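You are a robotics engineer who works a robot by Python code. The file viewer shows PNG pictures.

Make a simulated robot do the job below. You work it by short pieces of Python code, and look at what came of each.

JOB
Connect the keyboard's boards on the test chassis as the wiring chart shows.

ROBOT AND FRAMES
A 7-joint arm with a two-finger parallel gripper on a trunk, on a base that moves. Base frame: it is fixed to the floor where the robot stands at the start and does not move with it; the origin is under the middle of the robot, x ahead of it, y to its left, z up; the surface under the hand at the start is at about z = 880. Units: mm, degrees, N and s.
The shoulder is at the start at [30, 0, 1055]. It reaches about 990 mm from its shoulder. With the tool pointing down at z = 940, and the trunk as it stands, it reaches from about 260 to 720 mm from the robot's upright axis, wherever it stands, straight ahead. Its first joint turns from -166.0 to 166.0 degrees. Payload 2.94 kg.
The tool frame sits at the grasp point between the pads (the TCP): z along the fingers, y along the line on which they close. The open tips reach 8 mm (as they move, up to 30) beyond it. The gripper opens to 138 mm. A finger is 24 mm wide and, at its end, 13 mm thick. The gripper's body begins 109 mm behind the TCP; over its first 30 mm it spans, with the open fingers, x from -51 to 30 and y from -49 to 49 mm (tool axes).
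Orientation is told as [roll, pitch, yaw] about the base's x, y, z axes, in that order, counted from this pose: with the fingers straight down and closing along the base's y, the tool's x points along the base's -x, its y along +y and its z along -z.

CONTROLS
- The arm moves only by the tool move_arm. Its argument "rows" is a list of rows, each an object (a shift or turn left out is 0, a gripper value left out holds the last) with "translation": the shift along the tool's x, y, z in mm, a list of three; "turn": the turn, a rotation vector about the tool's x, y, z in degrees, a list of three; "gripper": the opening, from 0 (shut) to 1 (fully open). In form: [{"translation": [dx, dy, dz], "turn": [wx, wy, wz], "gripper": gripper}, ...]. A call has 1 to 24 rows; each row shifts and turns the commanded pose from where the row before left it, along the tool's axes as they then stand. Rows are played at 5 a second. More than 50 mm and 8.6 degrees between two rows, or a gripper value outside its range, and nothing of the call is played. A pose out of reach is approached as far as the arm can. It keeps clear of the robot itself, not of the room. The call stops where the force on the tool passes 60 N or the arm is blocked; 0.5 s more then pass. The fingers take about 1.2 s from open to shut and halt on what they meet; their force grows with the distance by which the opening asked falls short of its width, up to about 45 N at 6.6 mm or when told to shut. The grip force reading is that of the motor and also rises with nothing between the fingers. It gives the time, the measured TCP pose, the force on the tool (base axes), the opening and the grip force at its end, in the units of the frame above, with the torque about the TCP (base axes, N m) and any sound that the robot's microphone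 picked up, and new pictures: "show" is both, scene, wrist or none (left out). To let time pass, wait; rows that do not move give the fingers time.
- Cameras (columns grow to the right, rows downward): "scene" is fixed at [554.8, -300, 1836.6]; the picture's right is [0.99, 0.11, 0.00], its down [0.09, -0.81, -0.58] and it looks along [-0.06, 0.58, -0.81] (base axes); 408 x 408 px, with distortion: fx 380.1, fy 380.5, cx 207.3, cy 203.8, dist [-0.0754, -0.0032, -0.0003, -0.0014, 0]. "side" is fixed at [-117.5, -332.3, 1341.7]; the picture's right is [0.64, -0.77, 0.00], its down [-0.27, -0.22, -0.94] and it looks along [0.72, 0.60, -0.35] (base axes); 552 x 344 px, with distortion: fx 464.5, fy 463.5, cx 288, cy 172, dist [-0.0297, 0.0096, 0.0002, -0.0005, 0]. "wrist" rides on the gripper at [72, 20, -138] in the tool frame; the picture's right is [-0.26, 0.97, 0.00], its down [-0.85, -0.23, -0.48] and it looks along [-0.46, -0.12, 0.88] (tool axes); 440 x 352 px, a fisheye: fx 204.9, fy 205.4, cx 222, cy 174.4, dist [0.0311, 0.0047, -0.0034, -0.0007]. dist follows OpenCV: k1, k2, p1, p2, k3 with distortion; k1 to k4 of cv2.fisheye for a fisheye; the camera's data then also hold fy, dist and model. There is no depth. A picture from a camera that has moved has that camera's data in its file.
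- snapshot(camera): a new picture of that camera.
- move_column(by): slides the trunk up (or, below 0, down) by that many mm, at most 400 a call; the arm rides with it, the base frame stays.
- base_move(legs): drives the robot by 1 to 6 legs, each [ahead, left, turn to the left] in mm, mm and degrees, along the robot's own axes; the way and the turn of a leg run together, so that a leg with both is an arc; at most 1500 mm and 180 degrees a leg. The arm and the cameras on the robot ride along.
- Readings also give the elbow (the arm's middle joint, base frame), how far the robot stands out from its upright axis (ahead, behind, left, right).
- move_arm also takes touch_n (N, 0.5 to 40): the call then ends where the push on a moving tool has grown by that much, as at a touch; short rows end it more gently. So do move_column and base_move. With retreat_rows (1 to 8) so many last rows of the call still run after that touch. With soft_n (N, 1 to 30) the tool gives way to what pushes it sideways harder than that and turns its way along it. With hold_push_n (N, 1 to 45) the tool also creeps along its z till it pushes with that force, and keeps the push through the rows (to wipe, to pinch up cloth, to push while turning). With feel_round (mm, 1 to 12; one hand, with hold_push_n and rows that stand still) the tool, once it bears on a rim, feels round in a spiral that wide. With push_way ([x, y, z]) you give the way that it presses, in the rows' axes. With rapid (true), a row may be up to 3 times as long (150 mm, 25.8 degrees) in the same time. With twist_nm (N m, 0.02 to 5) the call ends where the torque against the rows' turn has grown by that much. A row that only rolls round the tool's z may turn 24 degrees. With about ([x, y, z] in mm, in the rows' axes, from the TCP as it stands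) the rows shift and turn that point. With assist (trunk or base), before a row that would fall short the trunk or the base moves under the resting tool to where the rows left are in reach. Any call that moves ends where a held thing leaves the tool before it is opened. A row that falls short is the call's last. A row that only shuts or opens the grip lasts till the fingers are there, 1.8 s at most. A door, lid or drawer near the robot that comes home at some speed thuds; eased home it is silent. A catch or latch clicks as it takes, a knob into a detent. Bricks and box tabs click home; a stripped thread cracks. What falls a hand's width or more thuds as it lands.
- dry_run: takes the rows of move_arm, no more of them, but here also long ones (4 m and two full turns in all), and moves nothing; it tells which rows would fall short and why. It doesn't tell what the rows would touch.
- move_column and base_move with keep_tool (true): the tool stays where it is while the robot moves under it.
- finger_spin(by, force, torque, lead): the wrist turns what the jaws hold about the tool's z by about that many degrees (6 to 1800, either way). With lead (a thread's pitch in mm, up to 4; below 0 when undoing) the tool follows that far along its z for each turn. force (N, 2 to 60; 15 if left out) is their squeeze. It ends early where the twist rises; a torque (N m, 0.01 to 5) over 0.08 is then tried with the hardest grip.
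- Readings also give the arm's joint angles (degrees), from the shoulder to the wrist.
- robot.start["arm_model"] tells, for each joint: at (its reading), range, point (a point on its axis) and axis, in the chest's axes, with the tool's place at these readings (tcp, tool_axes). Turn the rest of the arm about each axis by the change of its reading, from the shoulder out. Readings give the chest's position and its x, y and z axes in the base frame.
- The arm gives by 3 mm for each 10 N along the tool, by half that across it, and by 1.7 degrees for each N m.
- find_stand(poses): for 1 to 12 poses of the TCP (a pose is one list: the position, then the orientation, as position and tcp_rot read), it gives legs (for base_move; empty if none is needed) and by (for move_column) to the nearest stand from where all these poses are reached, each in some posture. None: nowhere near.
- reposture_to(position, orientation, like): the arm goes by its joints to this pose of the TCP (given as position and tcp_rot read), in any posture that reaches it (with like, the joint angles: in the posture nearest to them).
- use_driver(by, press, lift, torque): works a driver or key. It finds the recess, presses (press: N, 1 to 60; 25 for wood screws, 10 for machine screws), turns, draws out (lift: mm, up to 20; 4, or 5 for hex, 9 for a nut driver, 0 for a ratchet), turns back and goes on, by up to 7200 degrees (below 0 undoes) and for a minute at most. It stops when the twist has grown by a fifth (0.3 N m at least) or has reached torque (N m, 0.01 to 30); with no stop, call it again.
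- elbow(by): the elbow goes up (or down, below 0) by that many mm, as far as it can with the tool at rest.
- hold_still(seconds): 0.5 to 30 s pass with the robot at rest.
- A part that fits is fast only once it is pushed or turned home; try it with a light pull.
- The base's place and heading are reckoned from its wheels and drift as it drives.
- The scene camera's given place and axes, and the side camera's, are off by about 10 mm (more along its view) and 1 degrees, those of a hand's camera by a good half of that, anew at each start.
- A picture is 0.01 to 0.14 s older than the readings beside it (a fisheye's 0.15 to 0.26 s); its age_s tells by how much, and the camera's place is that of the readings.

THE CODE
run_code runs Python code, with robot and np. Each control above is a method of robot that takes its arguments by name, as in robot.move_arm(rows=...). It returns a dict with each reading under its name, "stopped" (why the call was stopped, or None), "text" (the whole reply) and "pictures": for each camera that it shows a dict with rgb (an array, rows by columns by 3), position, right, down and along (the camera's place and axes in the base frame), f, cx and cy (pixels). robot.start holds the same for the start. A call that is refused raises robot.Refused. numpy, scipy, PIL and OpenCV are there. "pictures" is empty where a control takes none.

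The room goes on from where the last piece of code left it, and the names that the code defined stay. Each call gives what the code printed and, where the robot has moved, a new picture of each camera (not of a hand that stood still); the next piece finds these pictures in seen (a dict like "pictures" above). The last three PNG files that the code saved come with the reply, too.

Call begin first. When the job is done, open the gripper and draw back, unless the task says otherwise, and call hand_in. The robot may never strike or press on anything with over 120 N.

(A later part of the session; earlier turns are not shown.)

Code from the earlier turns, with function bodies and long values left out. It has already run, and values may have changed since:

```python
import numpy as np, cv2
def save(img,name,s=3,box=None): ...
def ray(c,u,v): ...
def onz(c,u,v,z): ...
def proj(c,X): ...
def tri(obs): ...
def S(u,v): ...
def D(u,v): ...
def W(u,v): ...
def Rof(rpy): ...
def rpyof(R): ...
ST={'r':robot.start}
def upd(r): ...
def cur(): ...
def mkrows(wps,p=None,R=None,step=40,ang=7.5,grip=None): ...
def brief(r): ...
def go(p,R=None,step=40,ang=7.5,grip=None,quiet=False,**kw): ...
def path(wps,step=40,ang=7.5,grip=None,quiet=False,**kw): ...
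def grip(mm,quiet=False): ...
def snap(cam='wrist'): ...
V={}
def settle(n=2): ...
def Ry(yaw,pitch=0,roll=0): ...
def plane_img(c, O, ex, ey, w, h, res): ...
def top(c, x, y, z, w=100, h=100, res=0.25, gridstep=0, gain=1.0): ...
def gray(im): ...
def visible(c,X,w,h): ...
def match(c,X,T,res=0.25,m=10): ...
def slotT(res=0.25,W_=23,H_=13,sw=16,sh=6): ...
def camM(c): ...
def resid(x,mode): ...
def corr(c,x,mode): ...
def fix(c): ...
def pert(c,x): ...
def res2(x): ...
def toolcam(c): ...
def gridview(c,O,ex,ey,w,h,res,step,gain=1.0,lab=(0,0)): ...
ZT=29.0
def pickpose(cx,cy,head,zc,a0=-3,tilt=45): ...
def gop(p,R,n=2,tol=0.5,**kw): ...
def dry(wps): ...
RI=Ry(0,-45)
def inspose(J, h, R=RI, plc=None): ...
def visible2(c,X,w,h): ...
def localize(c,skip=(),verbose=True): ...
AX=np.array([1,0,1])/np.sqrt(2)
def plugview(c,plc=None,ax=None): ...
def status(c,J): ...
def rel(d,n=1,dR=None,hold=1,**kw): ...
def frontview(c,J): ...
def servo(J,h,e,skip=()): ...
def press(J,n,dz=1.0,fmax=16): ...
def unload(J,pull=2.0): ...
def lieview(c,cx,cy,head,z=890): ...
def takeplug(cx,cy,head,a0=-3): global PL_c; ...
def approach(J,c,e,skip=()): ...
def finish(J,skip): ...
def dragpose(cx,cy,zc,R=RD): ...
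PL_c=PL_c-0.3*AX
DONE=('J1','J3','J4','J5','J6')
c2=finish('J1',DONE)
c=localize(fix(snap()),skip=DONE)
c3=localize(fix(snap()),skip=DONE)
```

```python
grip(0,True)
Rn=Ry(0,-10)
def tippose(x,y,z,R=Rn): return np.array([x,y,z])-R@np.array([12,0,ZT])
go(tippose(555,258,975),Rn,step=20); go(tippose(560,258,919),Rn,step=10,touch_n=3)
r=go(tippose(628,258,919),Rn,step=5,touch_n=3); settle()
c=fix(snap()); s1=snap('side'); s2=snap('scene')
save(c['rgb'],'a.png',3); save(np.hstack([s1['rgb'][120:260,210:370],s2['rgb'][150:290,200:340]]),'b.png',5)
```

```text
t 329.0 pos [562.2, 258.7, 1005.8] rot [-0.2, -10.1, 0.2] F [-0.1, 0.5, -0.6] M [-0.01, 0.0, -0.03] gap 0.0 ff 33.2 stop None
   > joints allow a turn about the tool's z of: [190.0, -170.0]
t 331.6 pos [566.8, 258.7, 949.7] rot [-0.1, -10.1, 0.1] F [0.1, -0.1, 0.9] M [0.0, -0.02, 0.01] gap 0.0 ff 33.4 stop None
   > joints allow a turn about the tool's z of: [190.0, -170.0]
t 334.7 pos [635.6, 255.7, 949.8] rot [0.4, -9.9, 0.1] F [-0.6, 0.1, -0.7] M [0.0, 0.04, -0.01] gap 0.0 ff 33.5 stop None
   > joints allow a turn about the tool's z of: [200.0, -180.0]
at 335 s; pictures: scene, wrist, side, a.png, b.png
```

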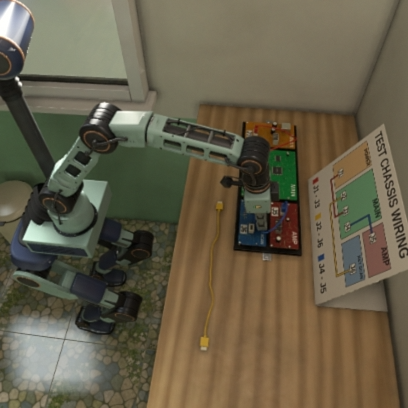

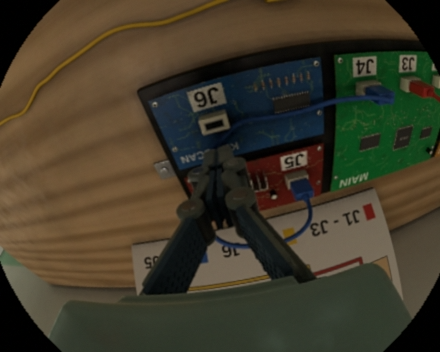

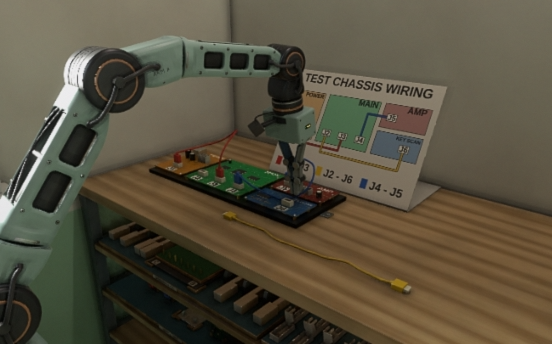

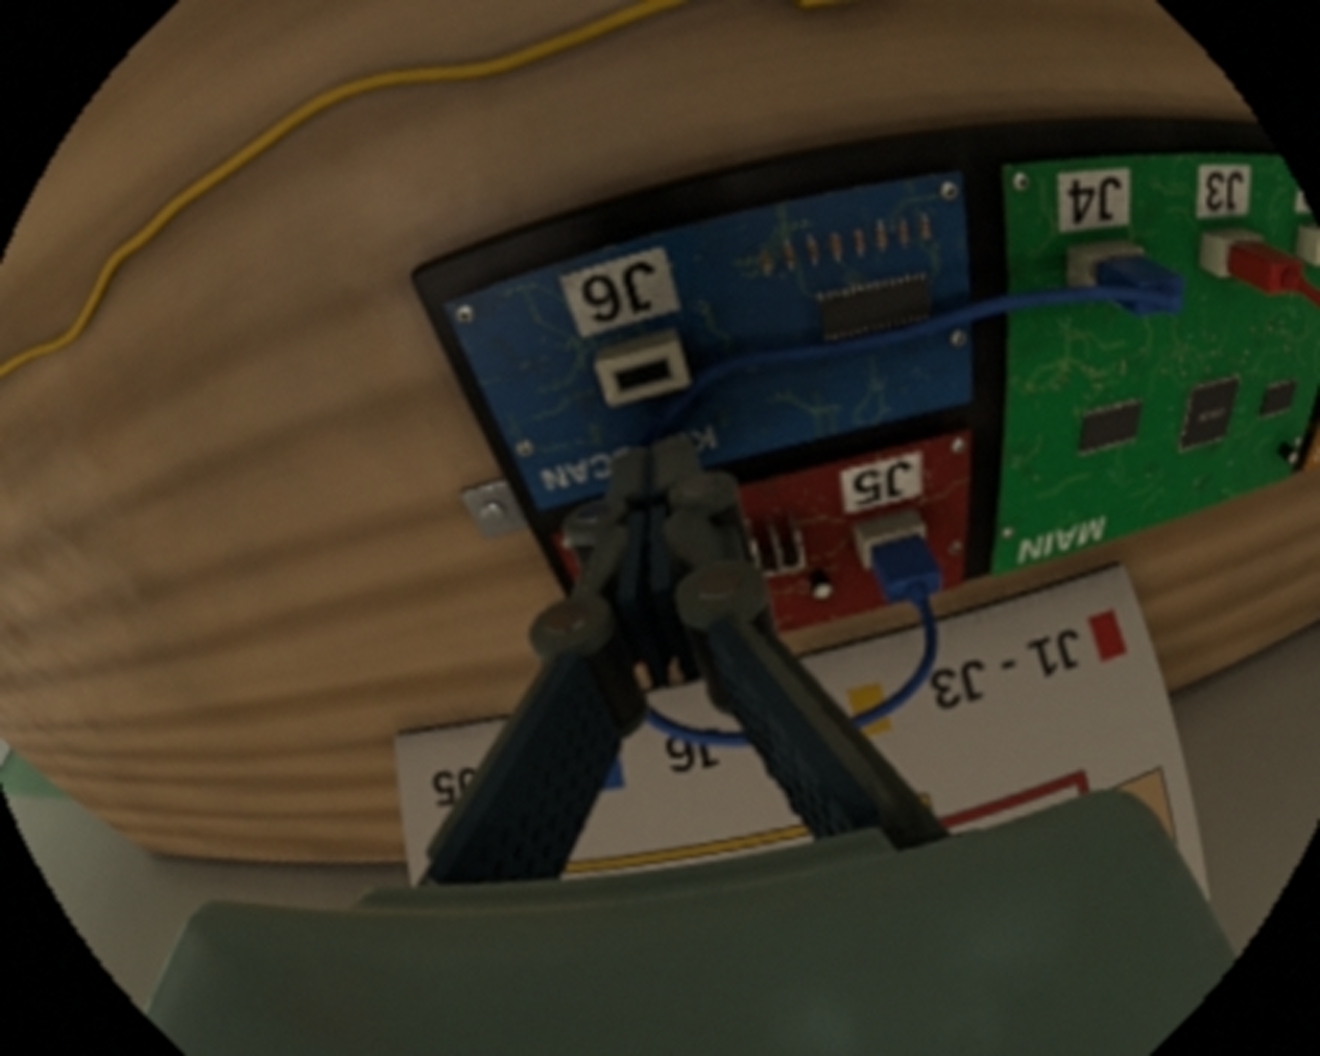

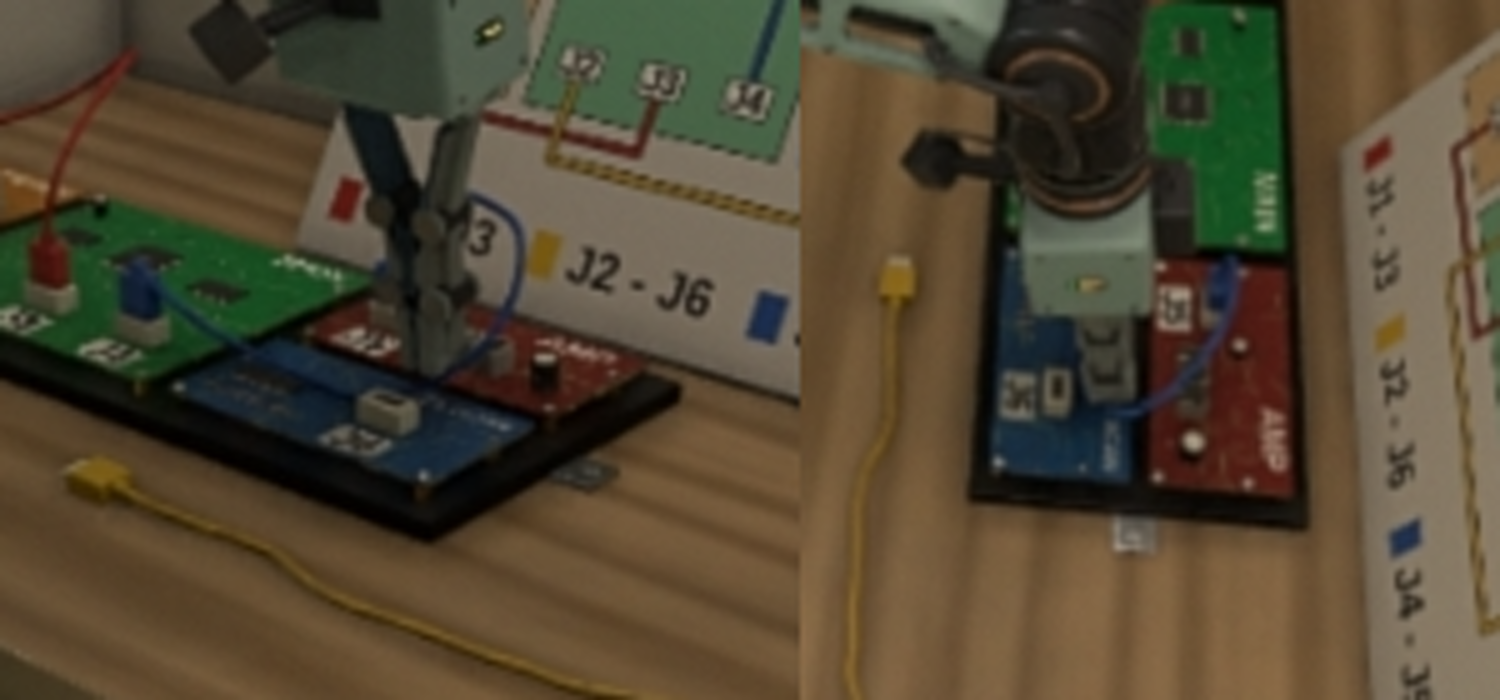

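```python
go(tippose(615,258,935),Rn,step=5); go(tippose(570,258,975),Rn,step=15); grip(70,True); settle(4)
c=localize(fix(snap()),skip=DONE[:-1])
save(c['rgb'],'a.png',3); save(top(c,630,290,912,160,120,0.2,10,1.8),'b.png',1)
```

```text
t 336.4 pos [621.2, 259.5, 965.1] rot [-0.1, -10.1, -0.4] F [-0.9, -0.5, -0.4] M [0.0, -0.02, -0.01] gap 0.0 ff 33.3 stop None
   > joints allow a turn about the tool's z of: [200.0, -180.0]
t 337.8 pos [576.6, 256.6, 1006.7] rot [-0.2, -9.9, 0.2] F [0.1, -0.5, 0.3] M [0.0, 0.0, -0.01] gap 0.0 ff 34.0 stop None
   > joints allow a turn about the tool's z of: [190.0, -170.0]
loc ['L2', 'L3', 'L4', 'L6', 'C1', 'C2', 'C3', 'TM', 'J2'] [ 0.28  1.3  -0.96 -0.01 -0.02 -0.04] rms px 0.10990306459058047
at 340 s; pictures: scene, wrist, side, a.png, b.png
```

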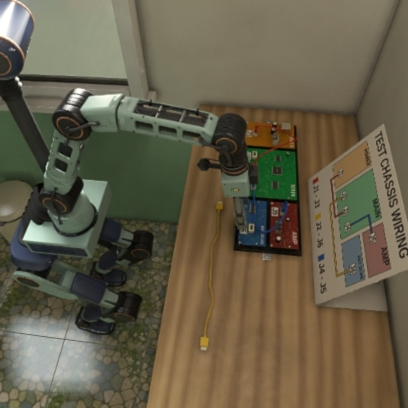

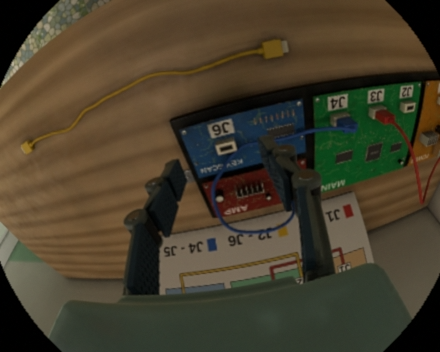

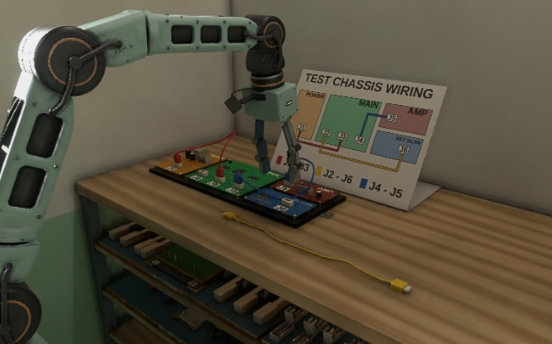

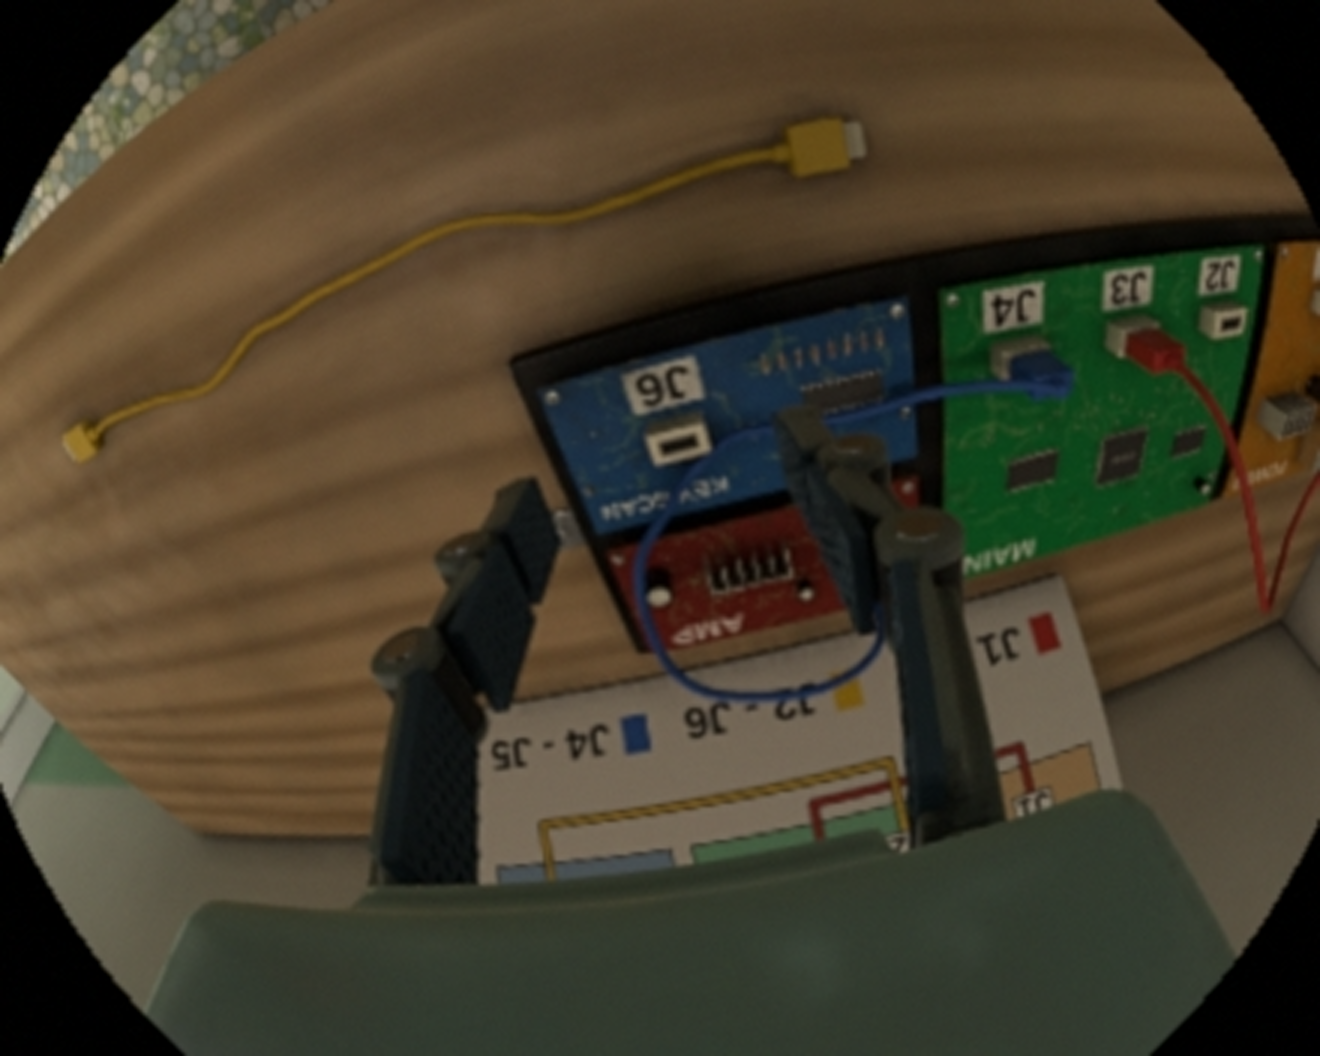

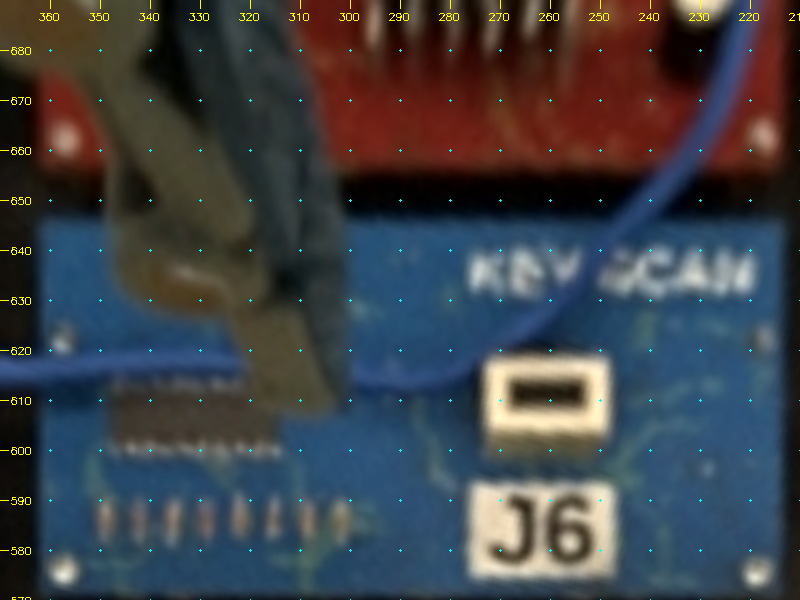

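```python
grip(34,True)
p,R=pickpose(511.2,340.7,90,903)
path([([520,310,1020],Ry(-45,5)),(p+[0,0,60],R)]); go(p,R,step=20); settle(); print(ST['r']['joint angles'])
c=fix(snap()); save(lieview(c,511.2,340.7,90),'a.png',1); save(c['rgb'],'b.png',2)
```

```text
t 344.0 pos [512.4, 325.9, 993.3] rot [0.2, 44.8, -89.7] F [-1.1, 0.1, 0.1] M [-0.03, 0.01, -0.01] gap 34.2 ff 0.0 stop None
   > joints allow a turn about the tool's z of: [110.0, -240.0]
t 345.2 pos [511.2, 327.1, 930.7] rot [-0.2, 45.2, -90.1] F [0.1, 0.2, -0.7] M [0.03, -0.01, 0.0] gap 34.2 ff 0.5 stop None
   > joints allow a turn about the tool's z of: [120.0, -240.0]
[11.0, 25.5, -13.5, 90.0, 45.8, 89.3, 54.7]
at 346 s; pictures: scene, wrist, side, a.png, b.png
```

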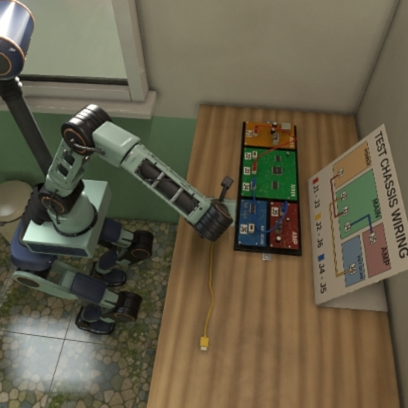

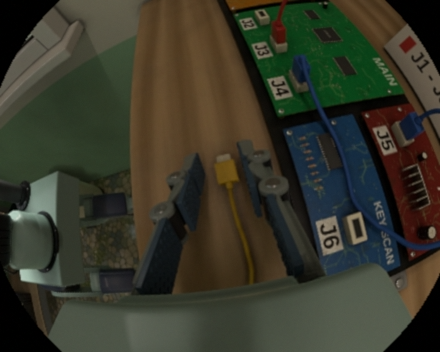

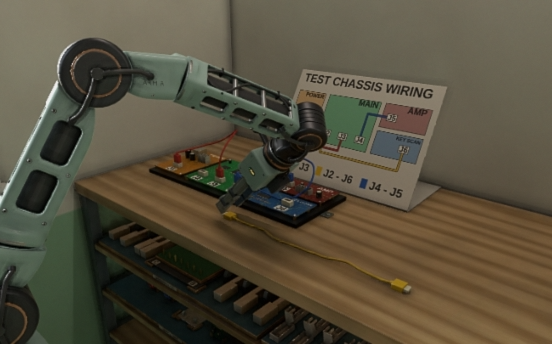

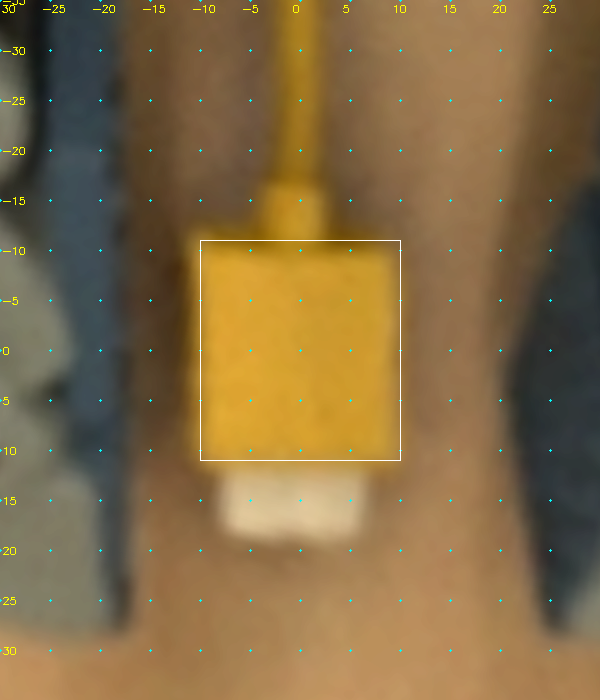

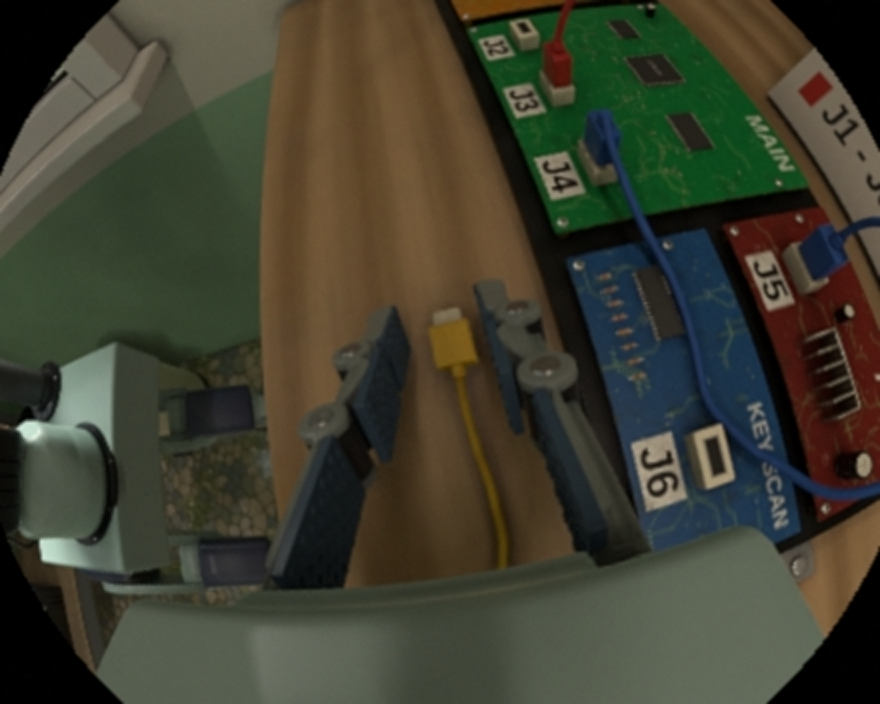

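```python
c=takeplug(511.8,341.2,90)
```

```text
t 348.8 pos [511.6, 325.1, 909.5] rot [-0.1, 45.1, -90.2] F [0.2, 0.0, 0.0] M [0.02, -0.01, -0.01] gap 34.2 ff 0.2 stop stopped in row 7: the force on the tool changed by as much as was asked; the commanded pose now lies on the row's line, as far along as the tool got
   > joints allow a turn about the tool's z of: [120.0, -310.0]
   > stopped in row 7: the force on the tool changed by as much as was asked; the commanded pose now lies on the row's line, as far along as the tool got
corner [511.59 337.17 880.53]
t 351.2 pos [511.3, 325.5, 909.7] rot [-0.2, 45.1, -90.2] F [0.3, 0.0, 1.0] M [0.0, -0.01, 0.0] gap 19.9 ff 45.0 stop None
   > mean force: [-0.08, 0.0, -0.19]
   > joints allow a turn about the tool's z of: [120.0, -310.0]
PL_c [-6.41  0.   28.56]
t 352.7 pos [510.7, 325.2, 940.0] rot [-0.2, 45.0, -90.2] F [-0.5, 0.0, -0.8] M [-0.03, 0.0, -0.04] gap 19.9 ff 44.7 stop None
   > joints allow a turn about the tool's z of: [120.0, -240.0]
at 353 s; pictures: scene, wrist, side, a.png
```

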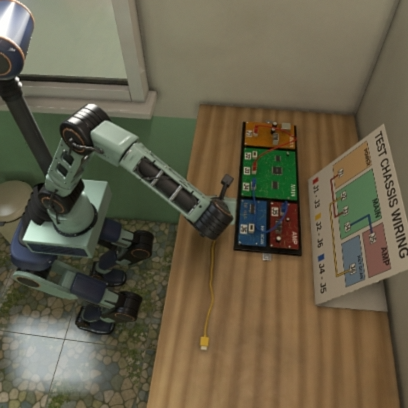

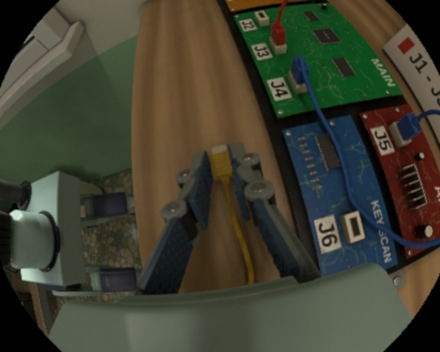

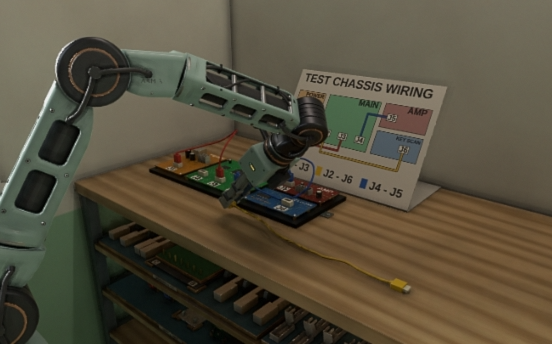

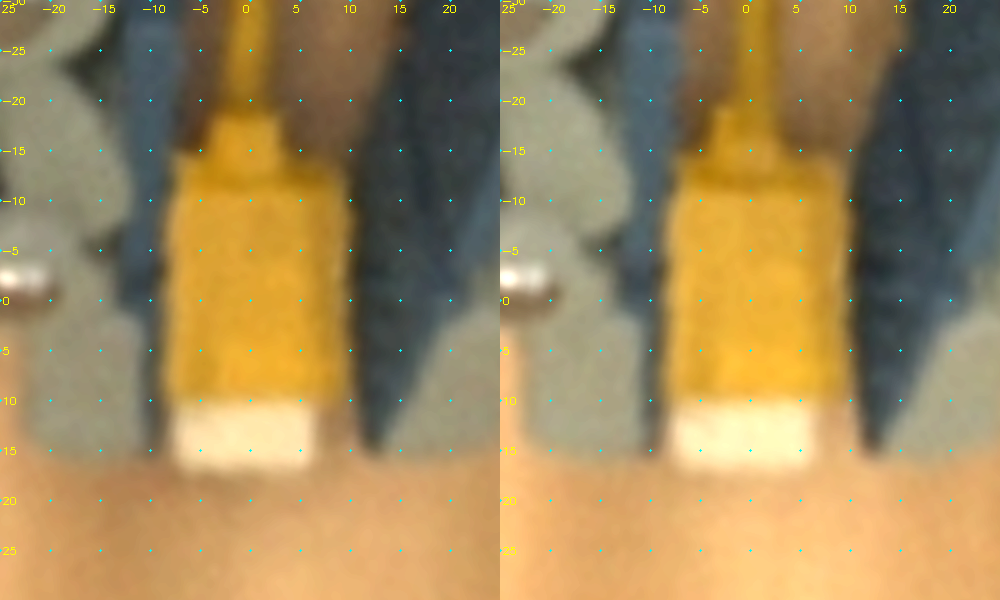

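```python
PL_c=PL_c-1.6*AX; print(PL_c)
go([465,430,955],Ry(-90,45),step=20)
go([460,600,955],Ry(-90,45),step=20)
s1=snap('side')
go([490,570,1010],Ry(-45,0),step=20,ang=5)
go([540,550,1000],Ry(-5,-38),step=15,ang=5); settle()
s2=snap('side'); c=fix(snap())
save(np.vstack([s1['rgb'][80:,60:480],s2['rgb'][80:,60:480]]),'a.png',2.5); save(c['rgb'],'b.png',3)
```

```text
[-7.54  0.   27.42]
t 354.2 pos [464.7, 431.8, 953.9] rot [-0.1, 45.0, -90.2] F [-0.1, 0.8, -0.5] M [-0.03, -0.02, -0.02] gap 19.9 ff 45.2 stop None
   > joints allow a turn about the tool's z of: [110.0, -240.0]
t 356.5 pos [460.4, 597.8, 955.8] rot [0.4, 45.1, -89.6] F [0.4, 0.2, -0.3] M [0.01, -0.03, 0.0] gap 19.9 ff 44.5 stop None
   > joints allow a turn about the tool's z of: [90.0, -250.0]
t 359.4 pos [490.4, 570.1, 1011.3] rot [-0.3, -0.1, -44.8] F [-0.4, 0.4, -0.5] M [0.01, 0.03, -0.01] gap 19.9 ff 44.6 stop None
   > joints allow a turn about the tool's z of: [100.0, -260.0]
t 362.1 pos [539.3, 550.7, 999.3] rot [0.6, -38.1, -5.5] F [0.7, 0.2, -1.3] M [0.01, -0.02, 0.01] gap 19.9 ff 44.9 stop None
   > joints allow a turn about the tool's z of: [110.0, -230.0]
at 363 s; pictures: scene, wrist, side, a.png, b.png
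```

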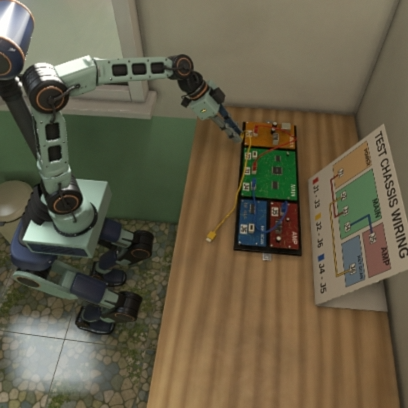

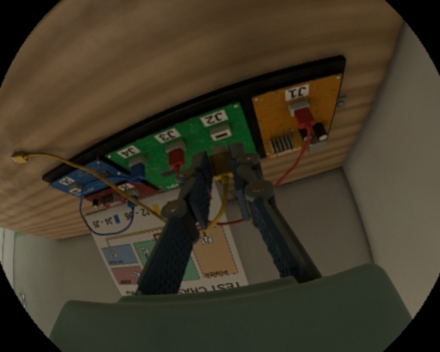

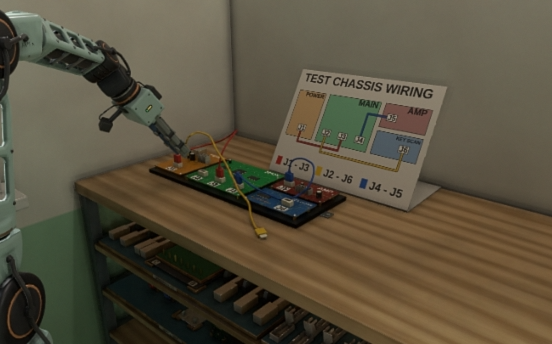

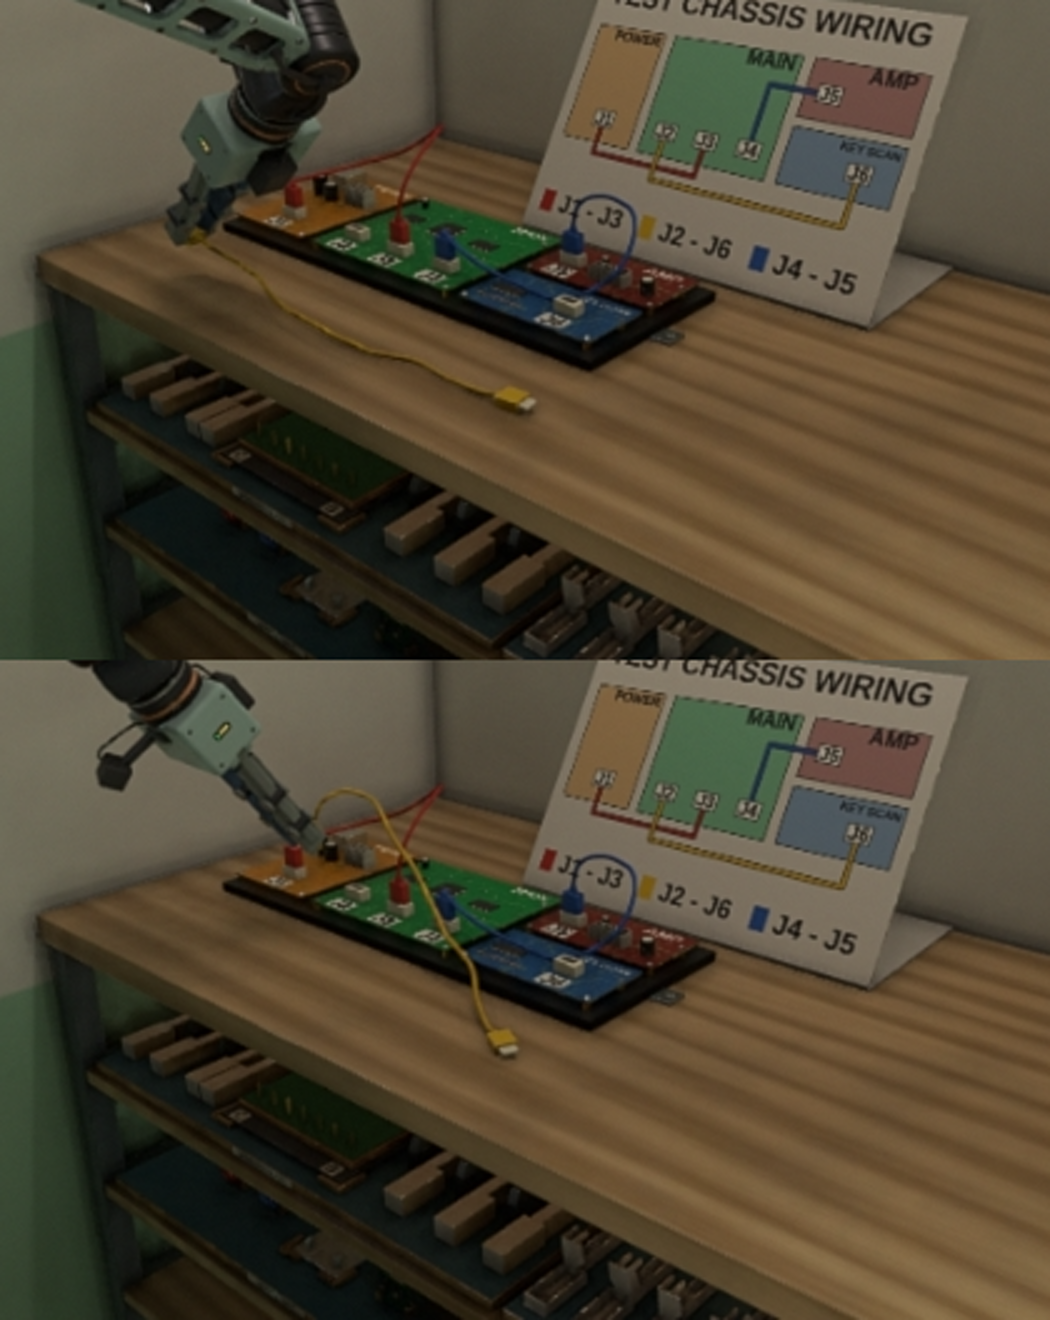

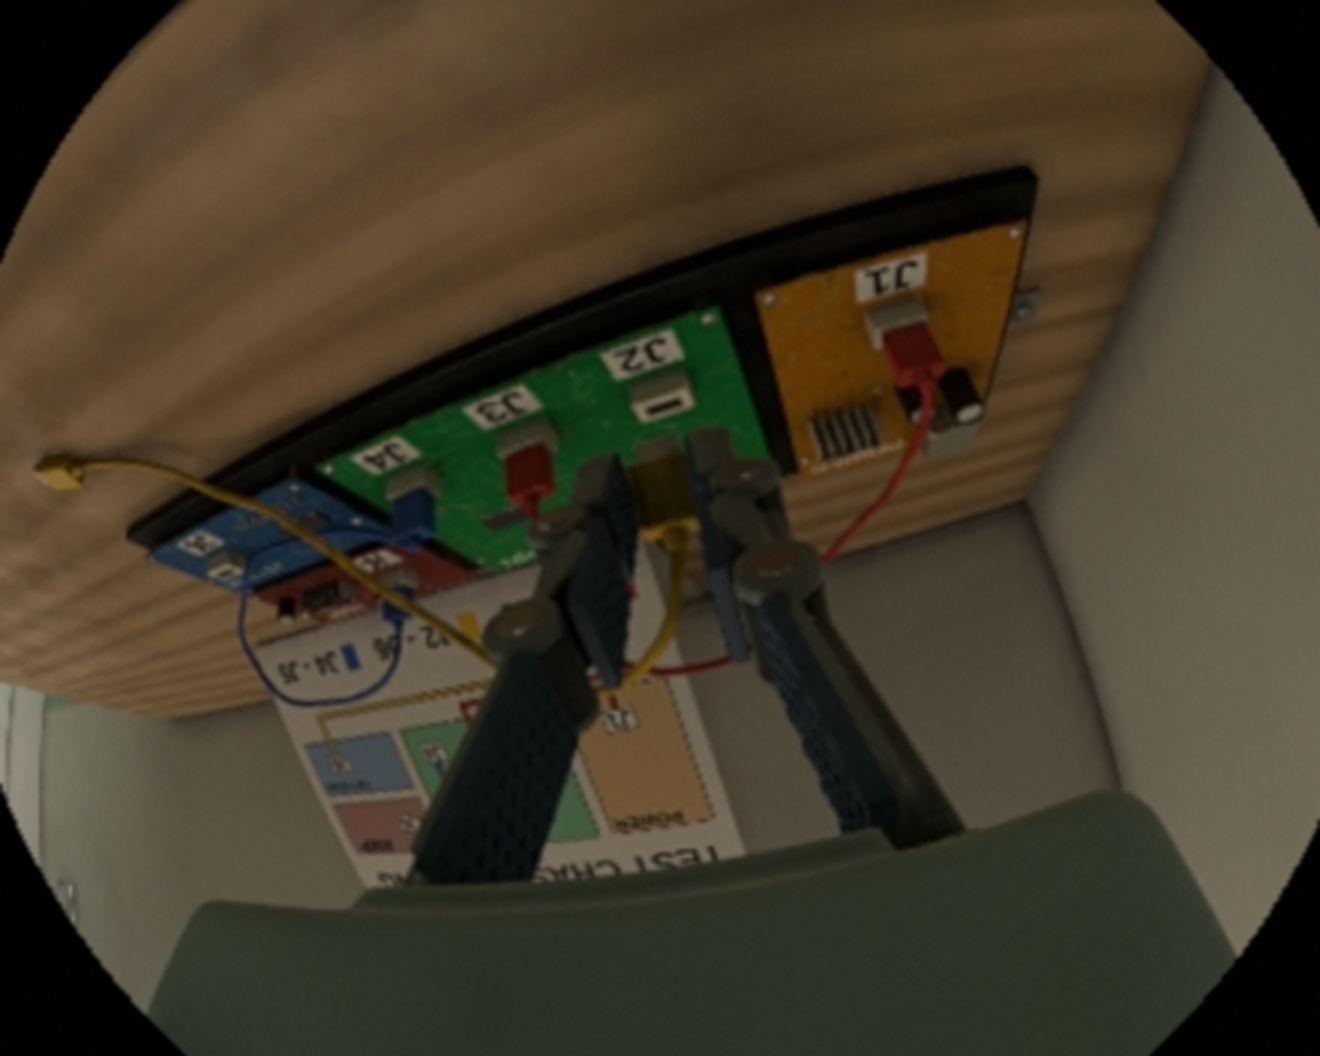

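```python
DONE=('J1','J3','J4','J5')
go(inspose('J2',22),RI,step=10,ang=4); settle()
c=localize(fix(snap()),skip=DONE); e=status(c,'J2')
AIM=np.array([0.55,-0.15,0])
c,e=approach('J2',c,e,skip=DONE)
f1=frontview(c,'J2')
r=rel([0,0,-9],9,hold=0,touch_n=5); brief(r)
r=settle(3)
c=localize(fix(snap()),skip=DONE+('J2',)); e=status(c,'J2')
save(np.hstack([f1,frontview(c,'J2'),plugview(c)]),'a.png',1)
```

```text
t 364.5 pos [585.1, 544.6, 971.0] rot [0.1, -45.0, 0.0] F [-0.2, 0.8, -0.5] M [-0.01, 0.02, 0.01] gap 19.9 ff 44.7 stop None
   > joints allow a turn about the tool's z of: [190.0, -240.0]
loc ['L1', 'L2', 'L3', 'L4', 'J2', 'J6'] [ 0.63 -0.74 -0.51  0.02  0.02 -0.04] rms px 0.14108230728362814
tip-socket [-0.03 -0.6  22.34] axis [-0.  0. -1.] rpy [  0.1  -44.98   0.08] reading diff [ 0.73 -0.72 -0.5 ]
loc ['L1', 'L2', 'L3', 'L4', 'J2', 'J6'] [ 1.81  0.22 -0.67  0.01  0.03 -0.02] rms px 0.13994784891556308
tip-socket [ 0.96 -0.58 22.65] axis [ 0.   -0.01 -1.  ] rpy [ -0.55 -45.02   0.54] reading diff [ 2.2   0.87 -0.7 ]
loc ['L1', 'L2', 'L3', 'L4', 'J2'] [-0.05  0.33 -0.58  0.03  0.01 -0.07] rms px 0.17038175794162536
tip-socket [0.65 0.23 7.37] axis [-0.   -0.01 -1.  ] rpy [ -0.6  -44.98   0.6 ] reading diff [ 0.41  0.79 -0.56]
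loc ['L1', 'L2', 'L3', 'L4'] [ 1.03 -0.31 -0.64 -0.01  0.01 -0.14] rms px 0.03429340390650989
tip-socket [ 0.72 -0.15  3.41] axis [ 0.   -0.01 -1.  ] rpy [ -0.77 -45.01   0.73] reading diff [ 1.17 -0.22 -0.74]
t 369.1 pos [585.6, 545.7, 949.5] rot [-0.4, -45.0, 0.4] F [-1.6, 0.2, -0.1] M [-0.02, 0.03, -0.02] gap 19.9 ff 45.0 stop stopped in row 4: the force on the tool changed by as much as was asked; the commanded pose now lies on the row's line, as far along as the tool got
   > joints allow a turn about the tool's z of: [110.0, -240.0]
   > stopped in row 4: the force on the tool changed by as much as was asked; the commanded pose now lies on the row's line, as far along as the tool got
loc ['L1', 'L2', 'L3', 'L4'] [ 0.06 -0.37 -0.05 -0.02 -0.01 -0.16] rms px 0.0368895432297828
tip-socket [0.16 0.07 0.93] axis [-0.   -0.01 -1.  ] rpy [ -0.67 -44.98   0.62] reading diff [ 0.12 -0.62 -0.1 ]
at 370 s; pictures: scene, wrist, side, a.png
```

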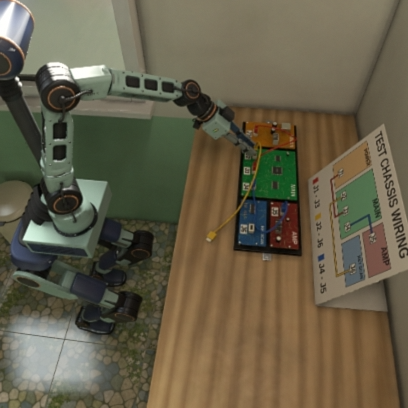

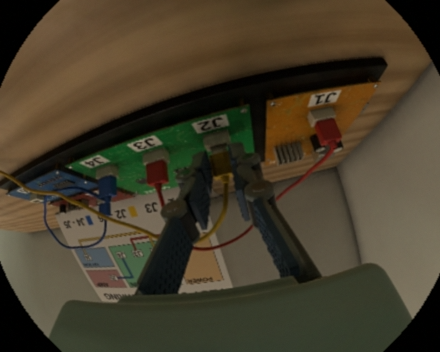

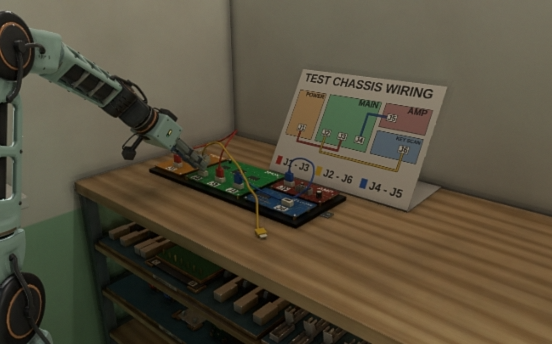

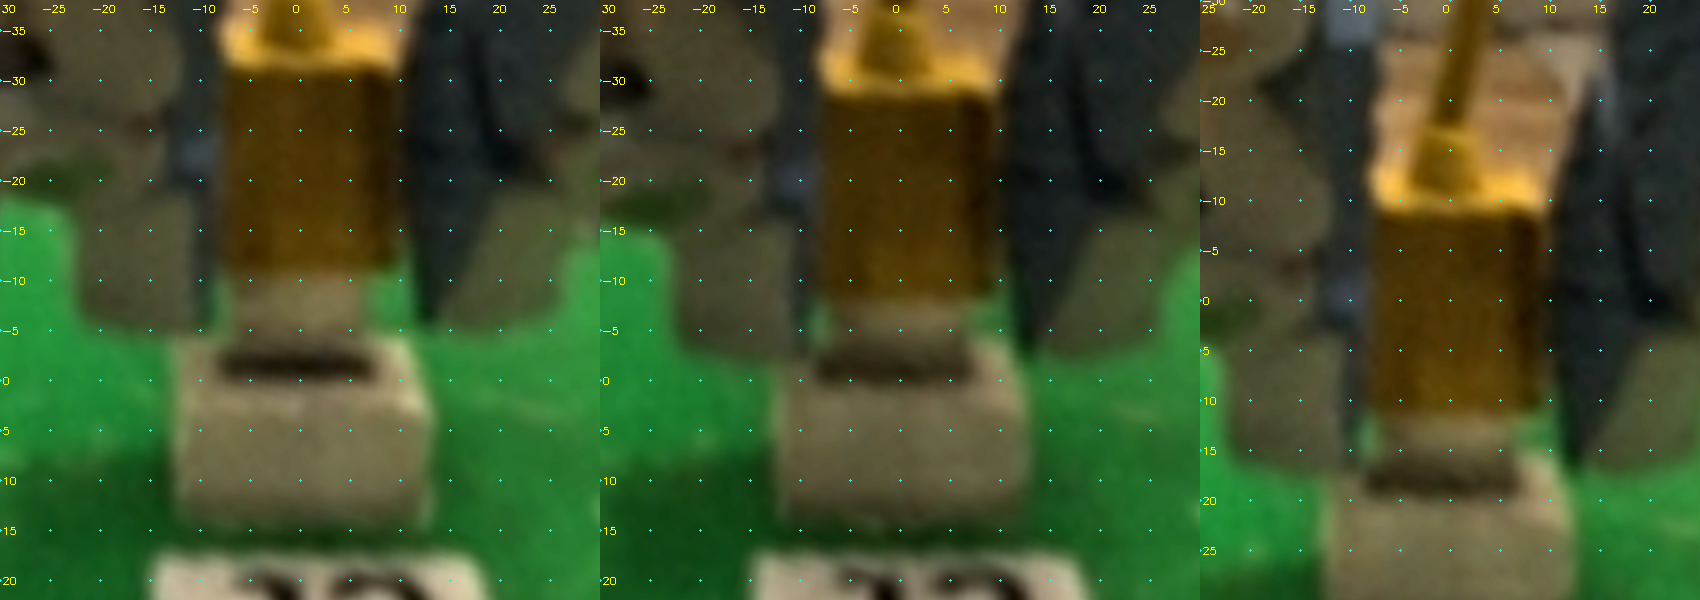

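```python
rel([-0.6,-0.2,0.3],1,dR=[0.5,0,-0.6],hold=2)
c=localize(fix(snap()),skip=DONE+('J2',)); e=status(c,'J2')
r=press('J2',6,0.9,4.5)
c=localize(fix(snap()),skip=DONE+('J2',)); e=status(c,'J2')
save(np.hstack([frontview(c,'J2'),plugview(c)]),'a.png',1)
```

```text
loc ['L1', 'L2', 'L3', 'L4'] [ 0.51 -0.42 -0.37  0.    0.04 -0.11] rms px 0.034852245451369224
tip-socket [ 0.18 -0.76  0.97] axis [-0.  0. -1.] rpy [  0.06 -44.92  -0.45] reading diff [ 0.58 -0.03  0.16]
0 [ 0.11 -0.05  1.08] F [-0.36  0.04  0.31] pitch [0.0, -45.1, -0.6] None []
1 [ 0.01 -0.05  0.68] F [0.24 0.17 1.08] pitch [0.0, -45.1, -0.6] None []
2 [-0.55 -1.1   0.74] F [0.63 0.48 1.96] pitch [0.2, -45.0, -0.6] None []
3 [-0.53 -0.8   0.03] F [ 0.87 -0.15  3.45] pitch [0.2, -45.2, -0.6] None []
4 [-0.63 -0.73 -0.07] F [0.57 0.14 4.25] pitch [0.3, -45.2, -0.6] None []
5 [-0.57 -0.73 -0.33] F [0.44 0.24 4.95] pitch [0.3, -45.3, -0.6] None []
loc ['L1', 'L2', 'L3', 'L4'] [ 0.55 -0.08 -0.56  0.01  0.03 -0.15] rms px 0.03458599926448792
tip-socket [ 0.14 -0.81 -1.26] axis [ 0.01  0.   -1.  ] rpy [  0.13 -45.31  -0.38] reading diff [ 0.7  -0.04 -0.93]
at 375 s; pictures: scene, wrist, side, a.png
```

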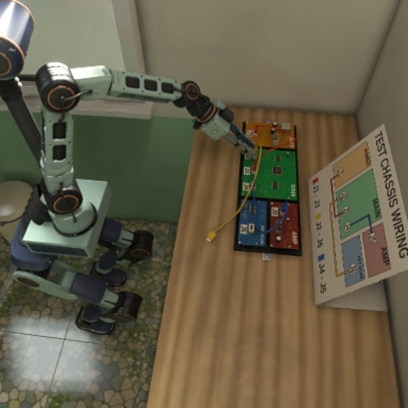

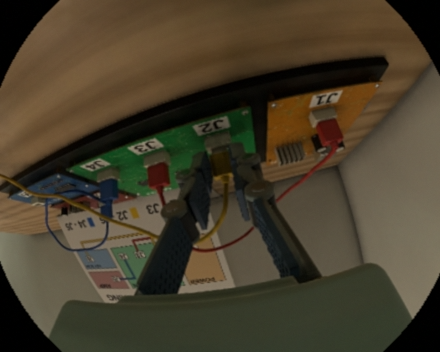

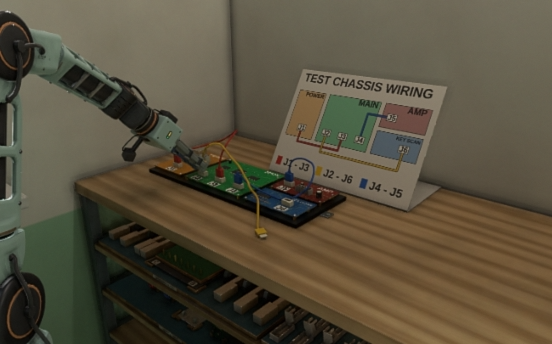

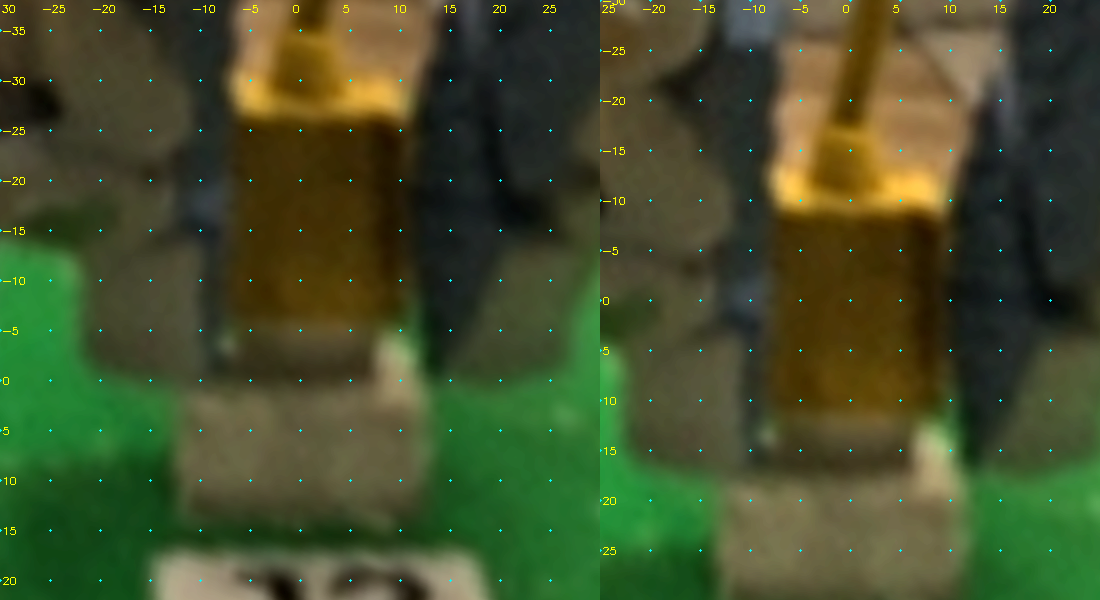

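```python
rel([0,0.4,0])
r=press('J2',16,1.3,15.5)
c=localize(fix(snap()),skip=DONE+('J2',)); e=status(c,'J2')
save(np.hstack([frontview(c,'J2'),plugview(c)]),'a.png',1)
```

```text
0 [-0.72 -0.85 -0.78] F [ 0.61 -1.15  5.91] pitch [0.2, -45.4, -0.7] None []
1 [-0.66 -0.81 -0.84] F [ 0.34 -0.48  7.03] pitch [0.4, -45.5, -0.7] None []
2 [-0.3  -0.26 -3.2 ] F [0.57 0.25 7.63] pitch [0.4, -45.6, -0.6] None []
3 [-0.24 -0.38 -3.55] F [-0.11  0.    9.23] pitch [0.3, -45.7, -0.7] None []
4 [-0.38  0.52 -3.31] F [-0.42 -0.61 10.22] pitch [0.3, -45.8, -0.7] None []
5 [-2.16  0.39 -7.04] F [ 0.3  -0.76  7.74] pitch [0.4, -45.5, -0.7] None ['heard: snap']
6 [-0.3   1.44 -7.5 ] F [-0.21 -0.36  7.95] pitch [0.4, -45.6, -0.6] None []
7 [-0.3   1.32 -7.6 ] F [ 0.15 -0.26 10.1 ] pitch [0.3, -45.6, -0.7] None []
8 [-0.28  1.36 -7.61] F [-0.21 -0.98 12.2 ] pitch [0.3, -45.8, -0.6] None []
9 [-0.21  1.36 -7.58] F [-0.06 -0.92 14.4 ] pitch [0.3, -46.1, -0.6] None []
10 [-0.25  1.36 -7.53] F [ 0.13 -1.01 15.7 ] pitch [0.3, -46.2, -0.6] None []
loc ['L1', 'L2', 'L3', 'L4'] [ 0.6  -0.98 -0.47 -0.01 -0.01 -0.13] rms px 0.030075037323847295
tip-socket [ 0.2  -0.04 -7.5 ] axis [ 0.02  0.   -1.  ] rpy [  0.14 -46.19  -0.45] reading diff [ 0.46 -1.35  0.04]
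at 383 s; pictures: scene, wrist, side, a.png
```

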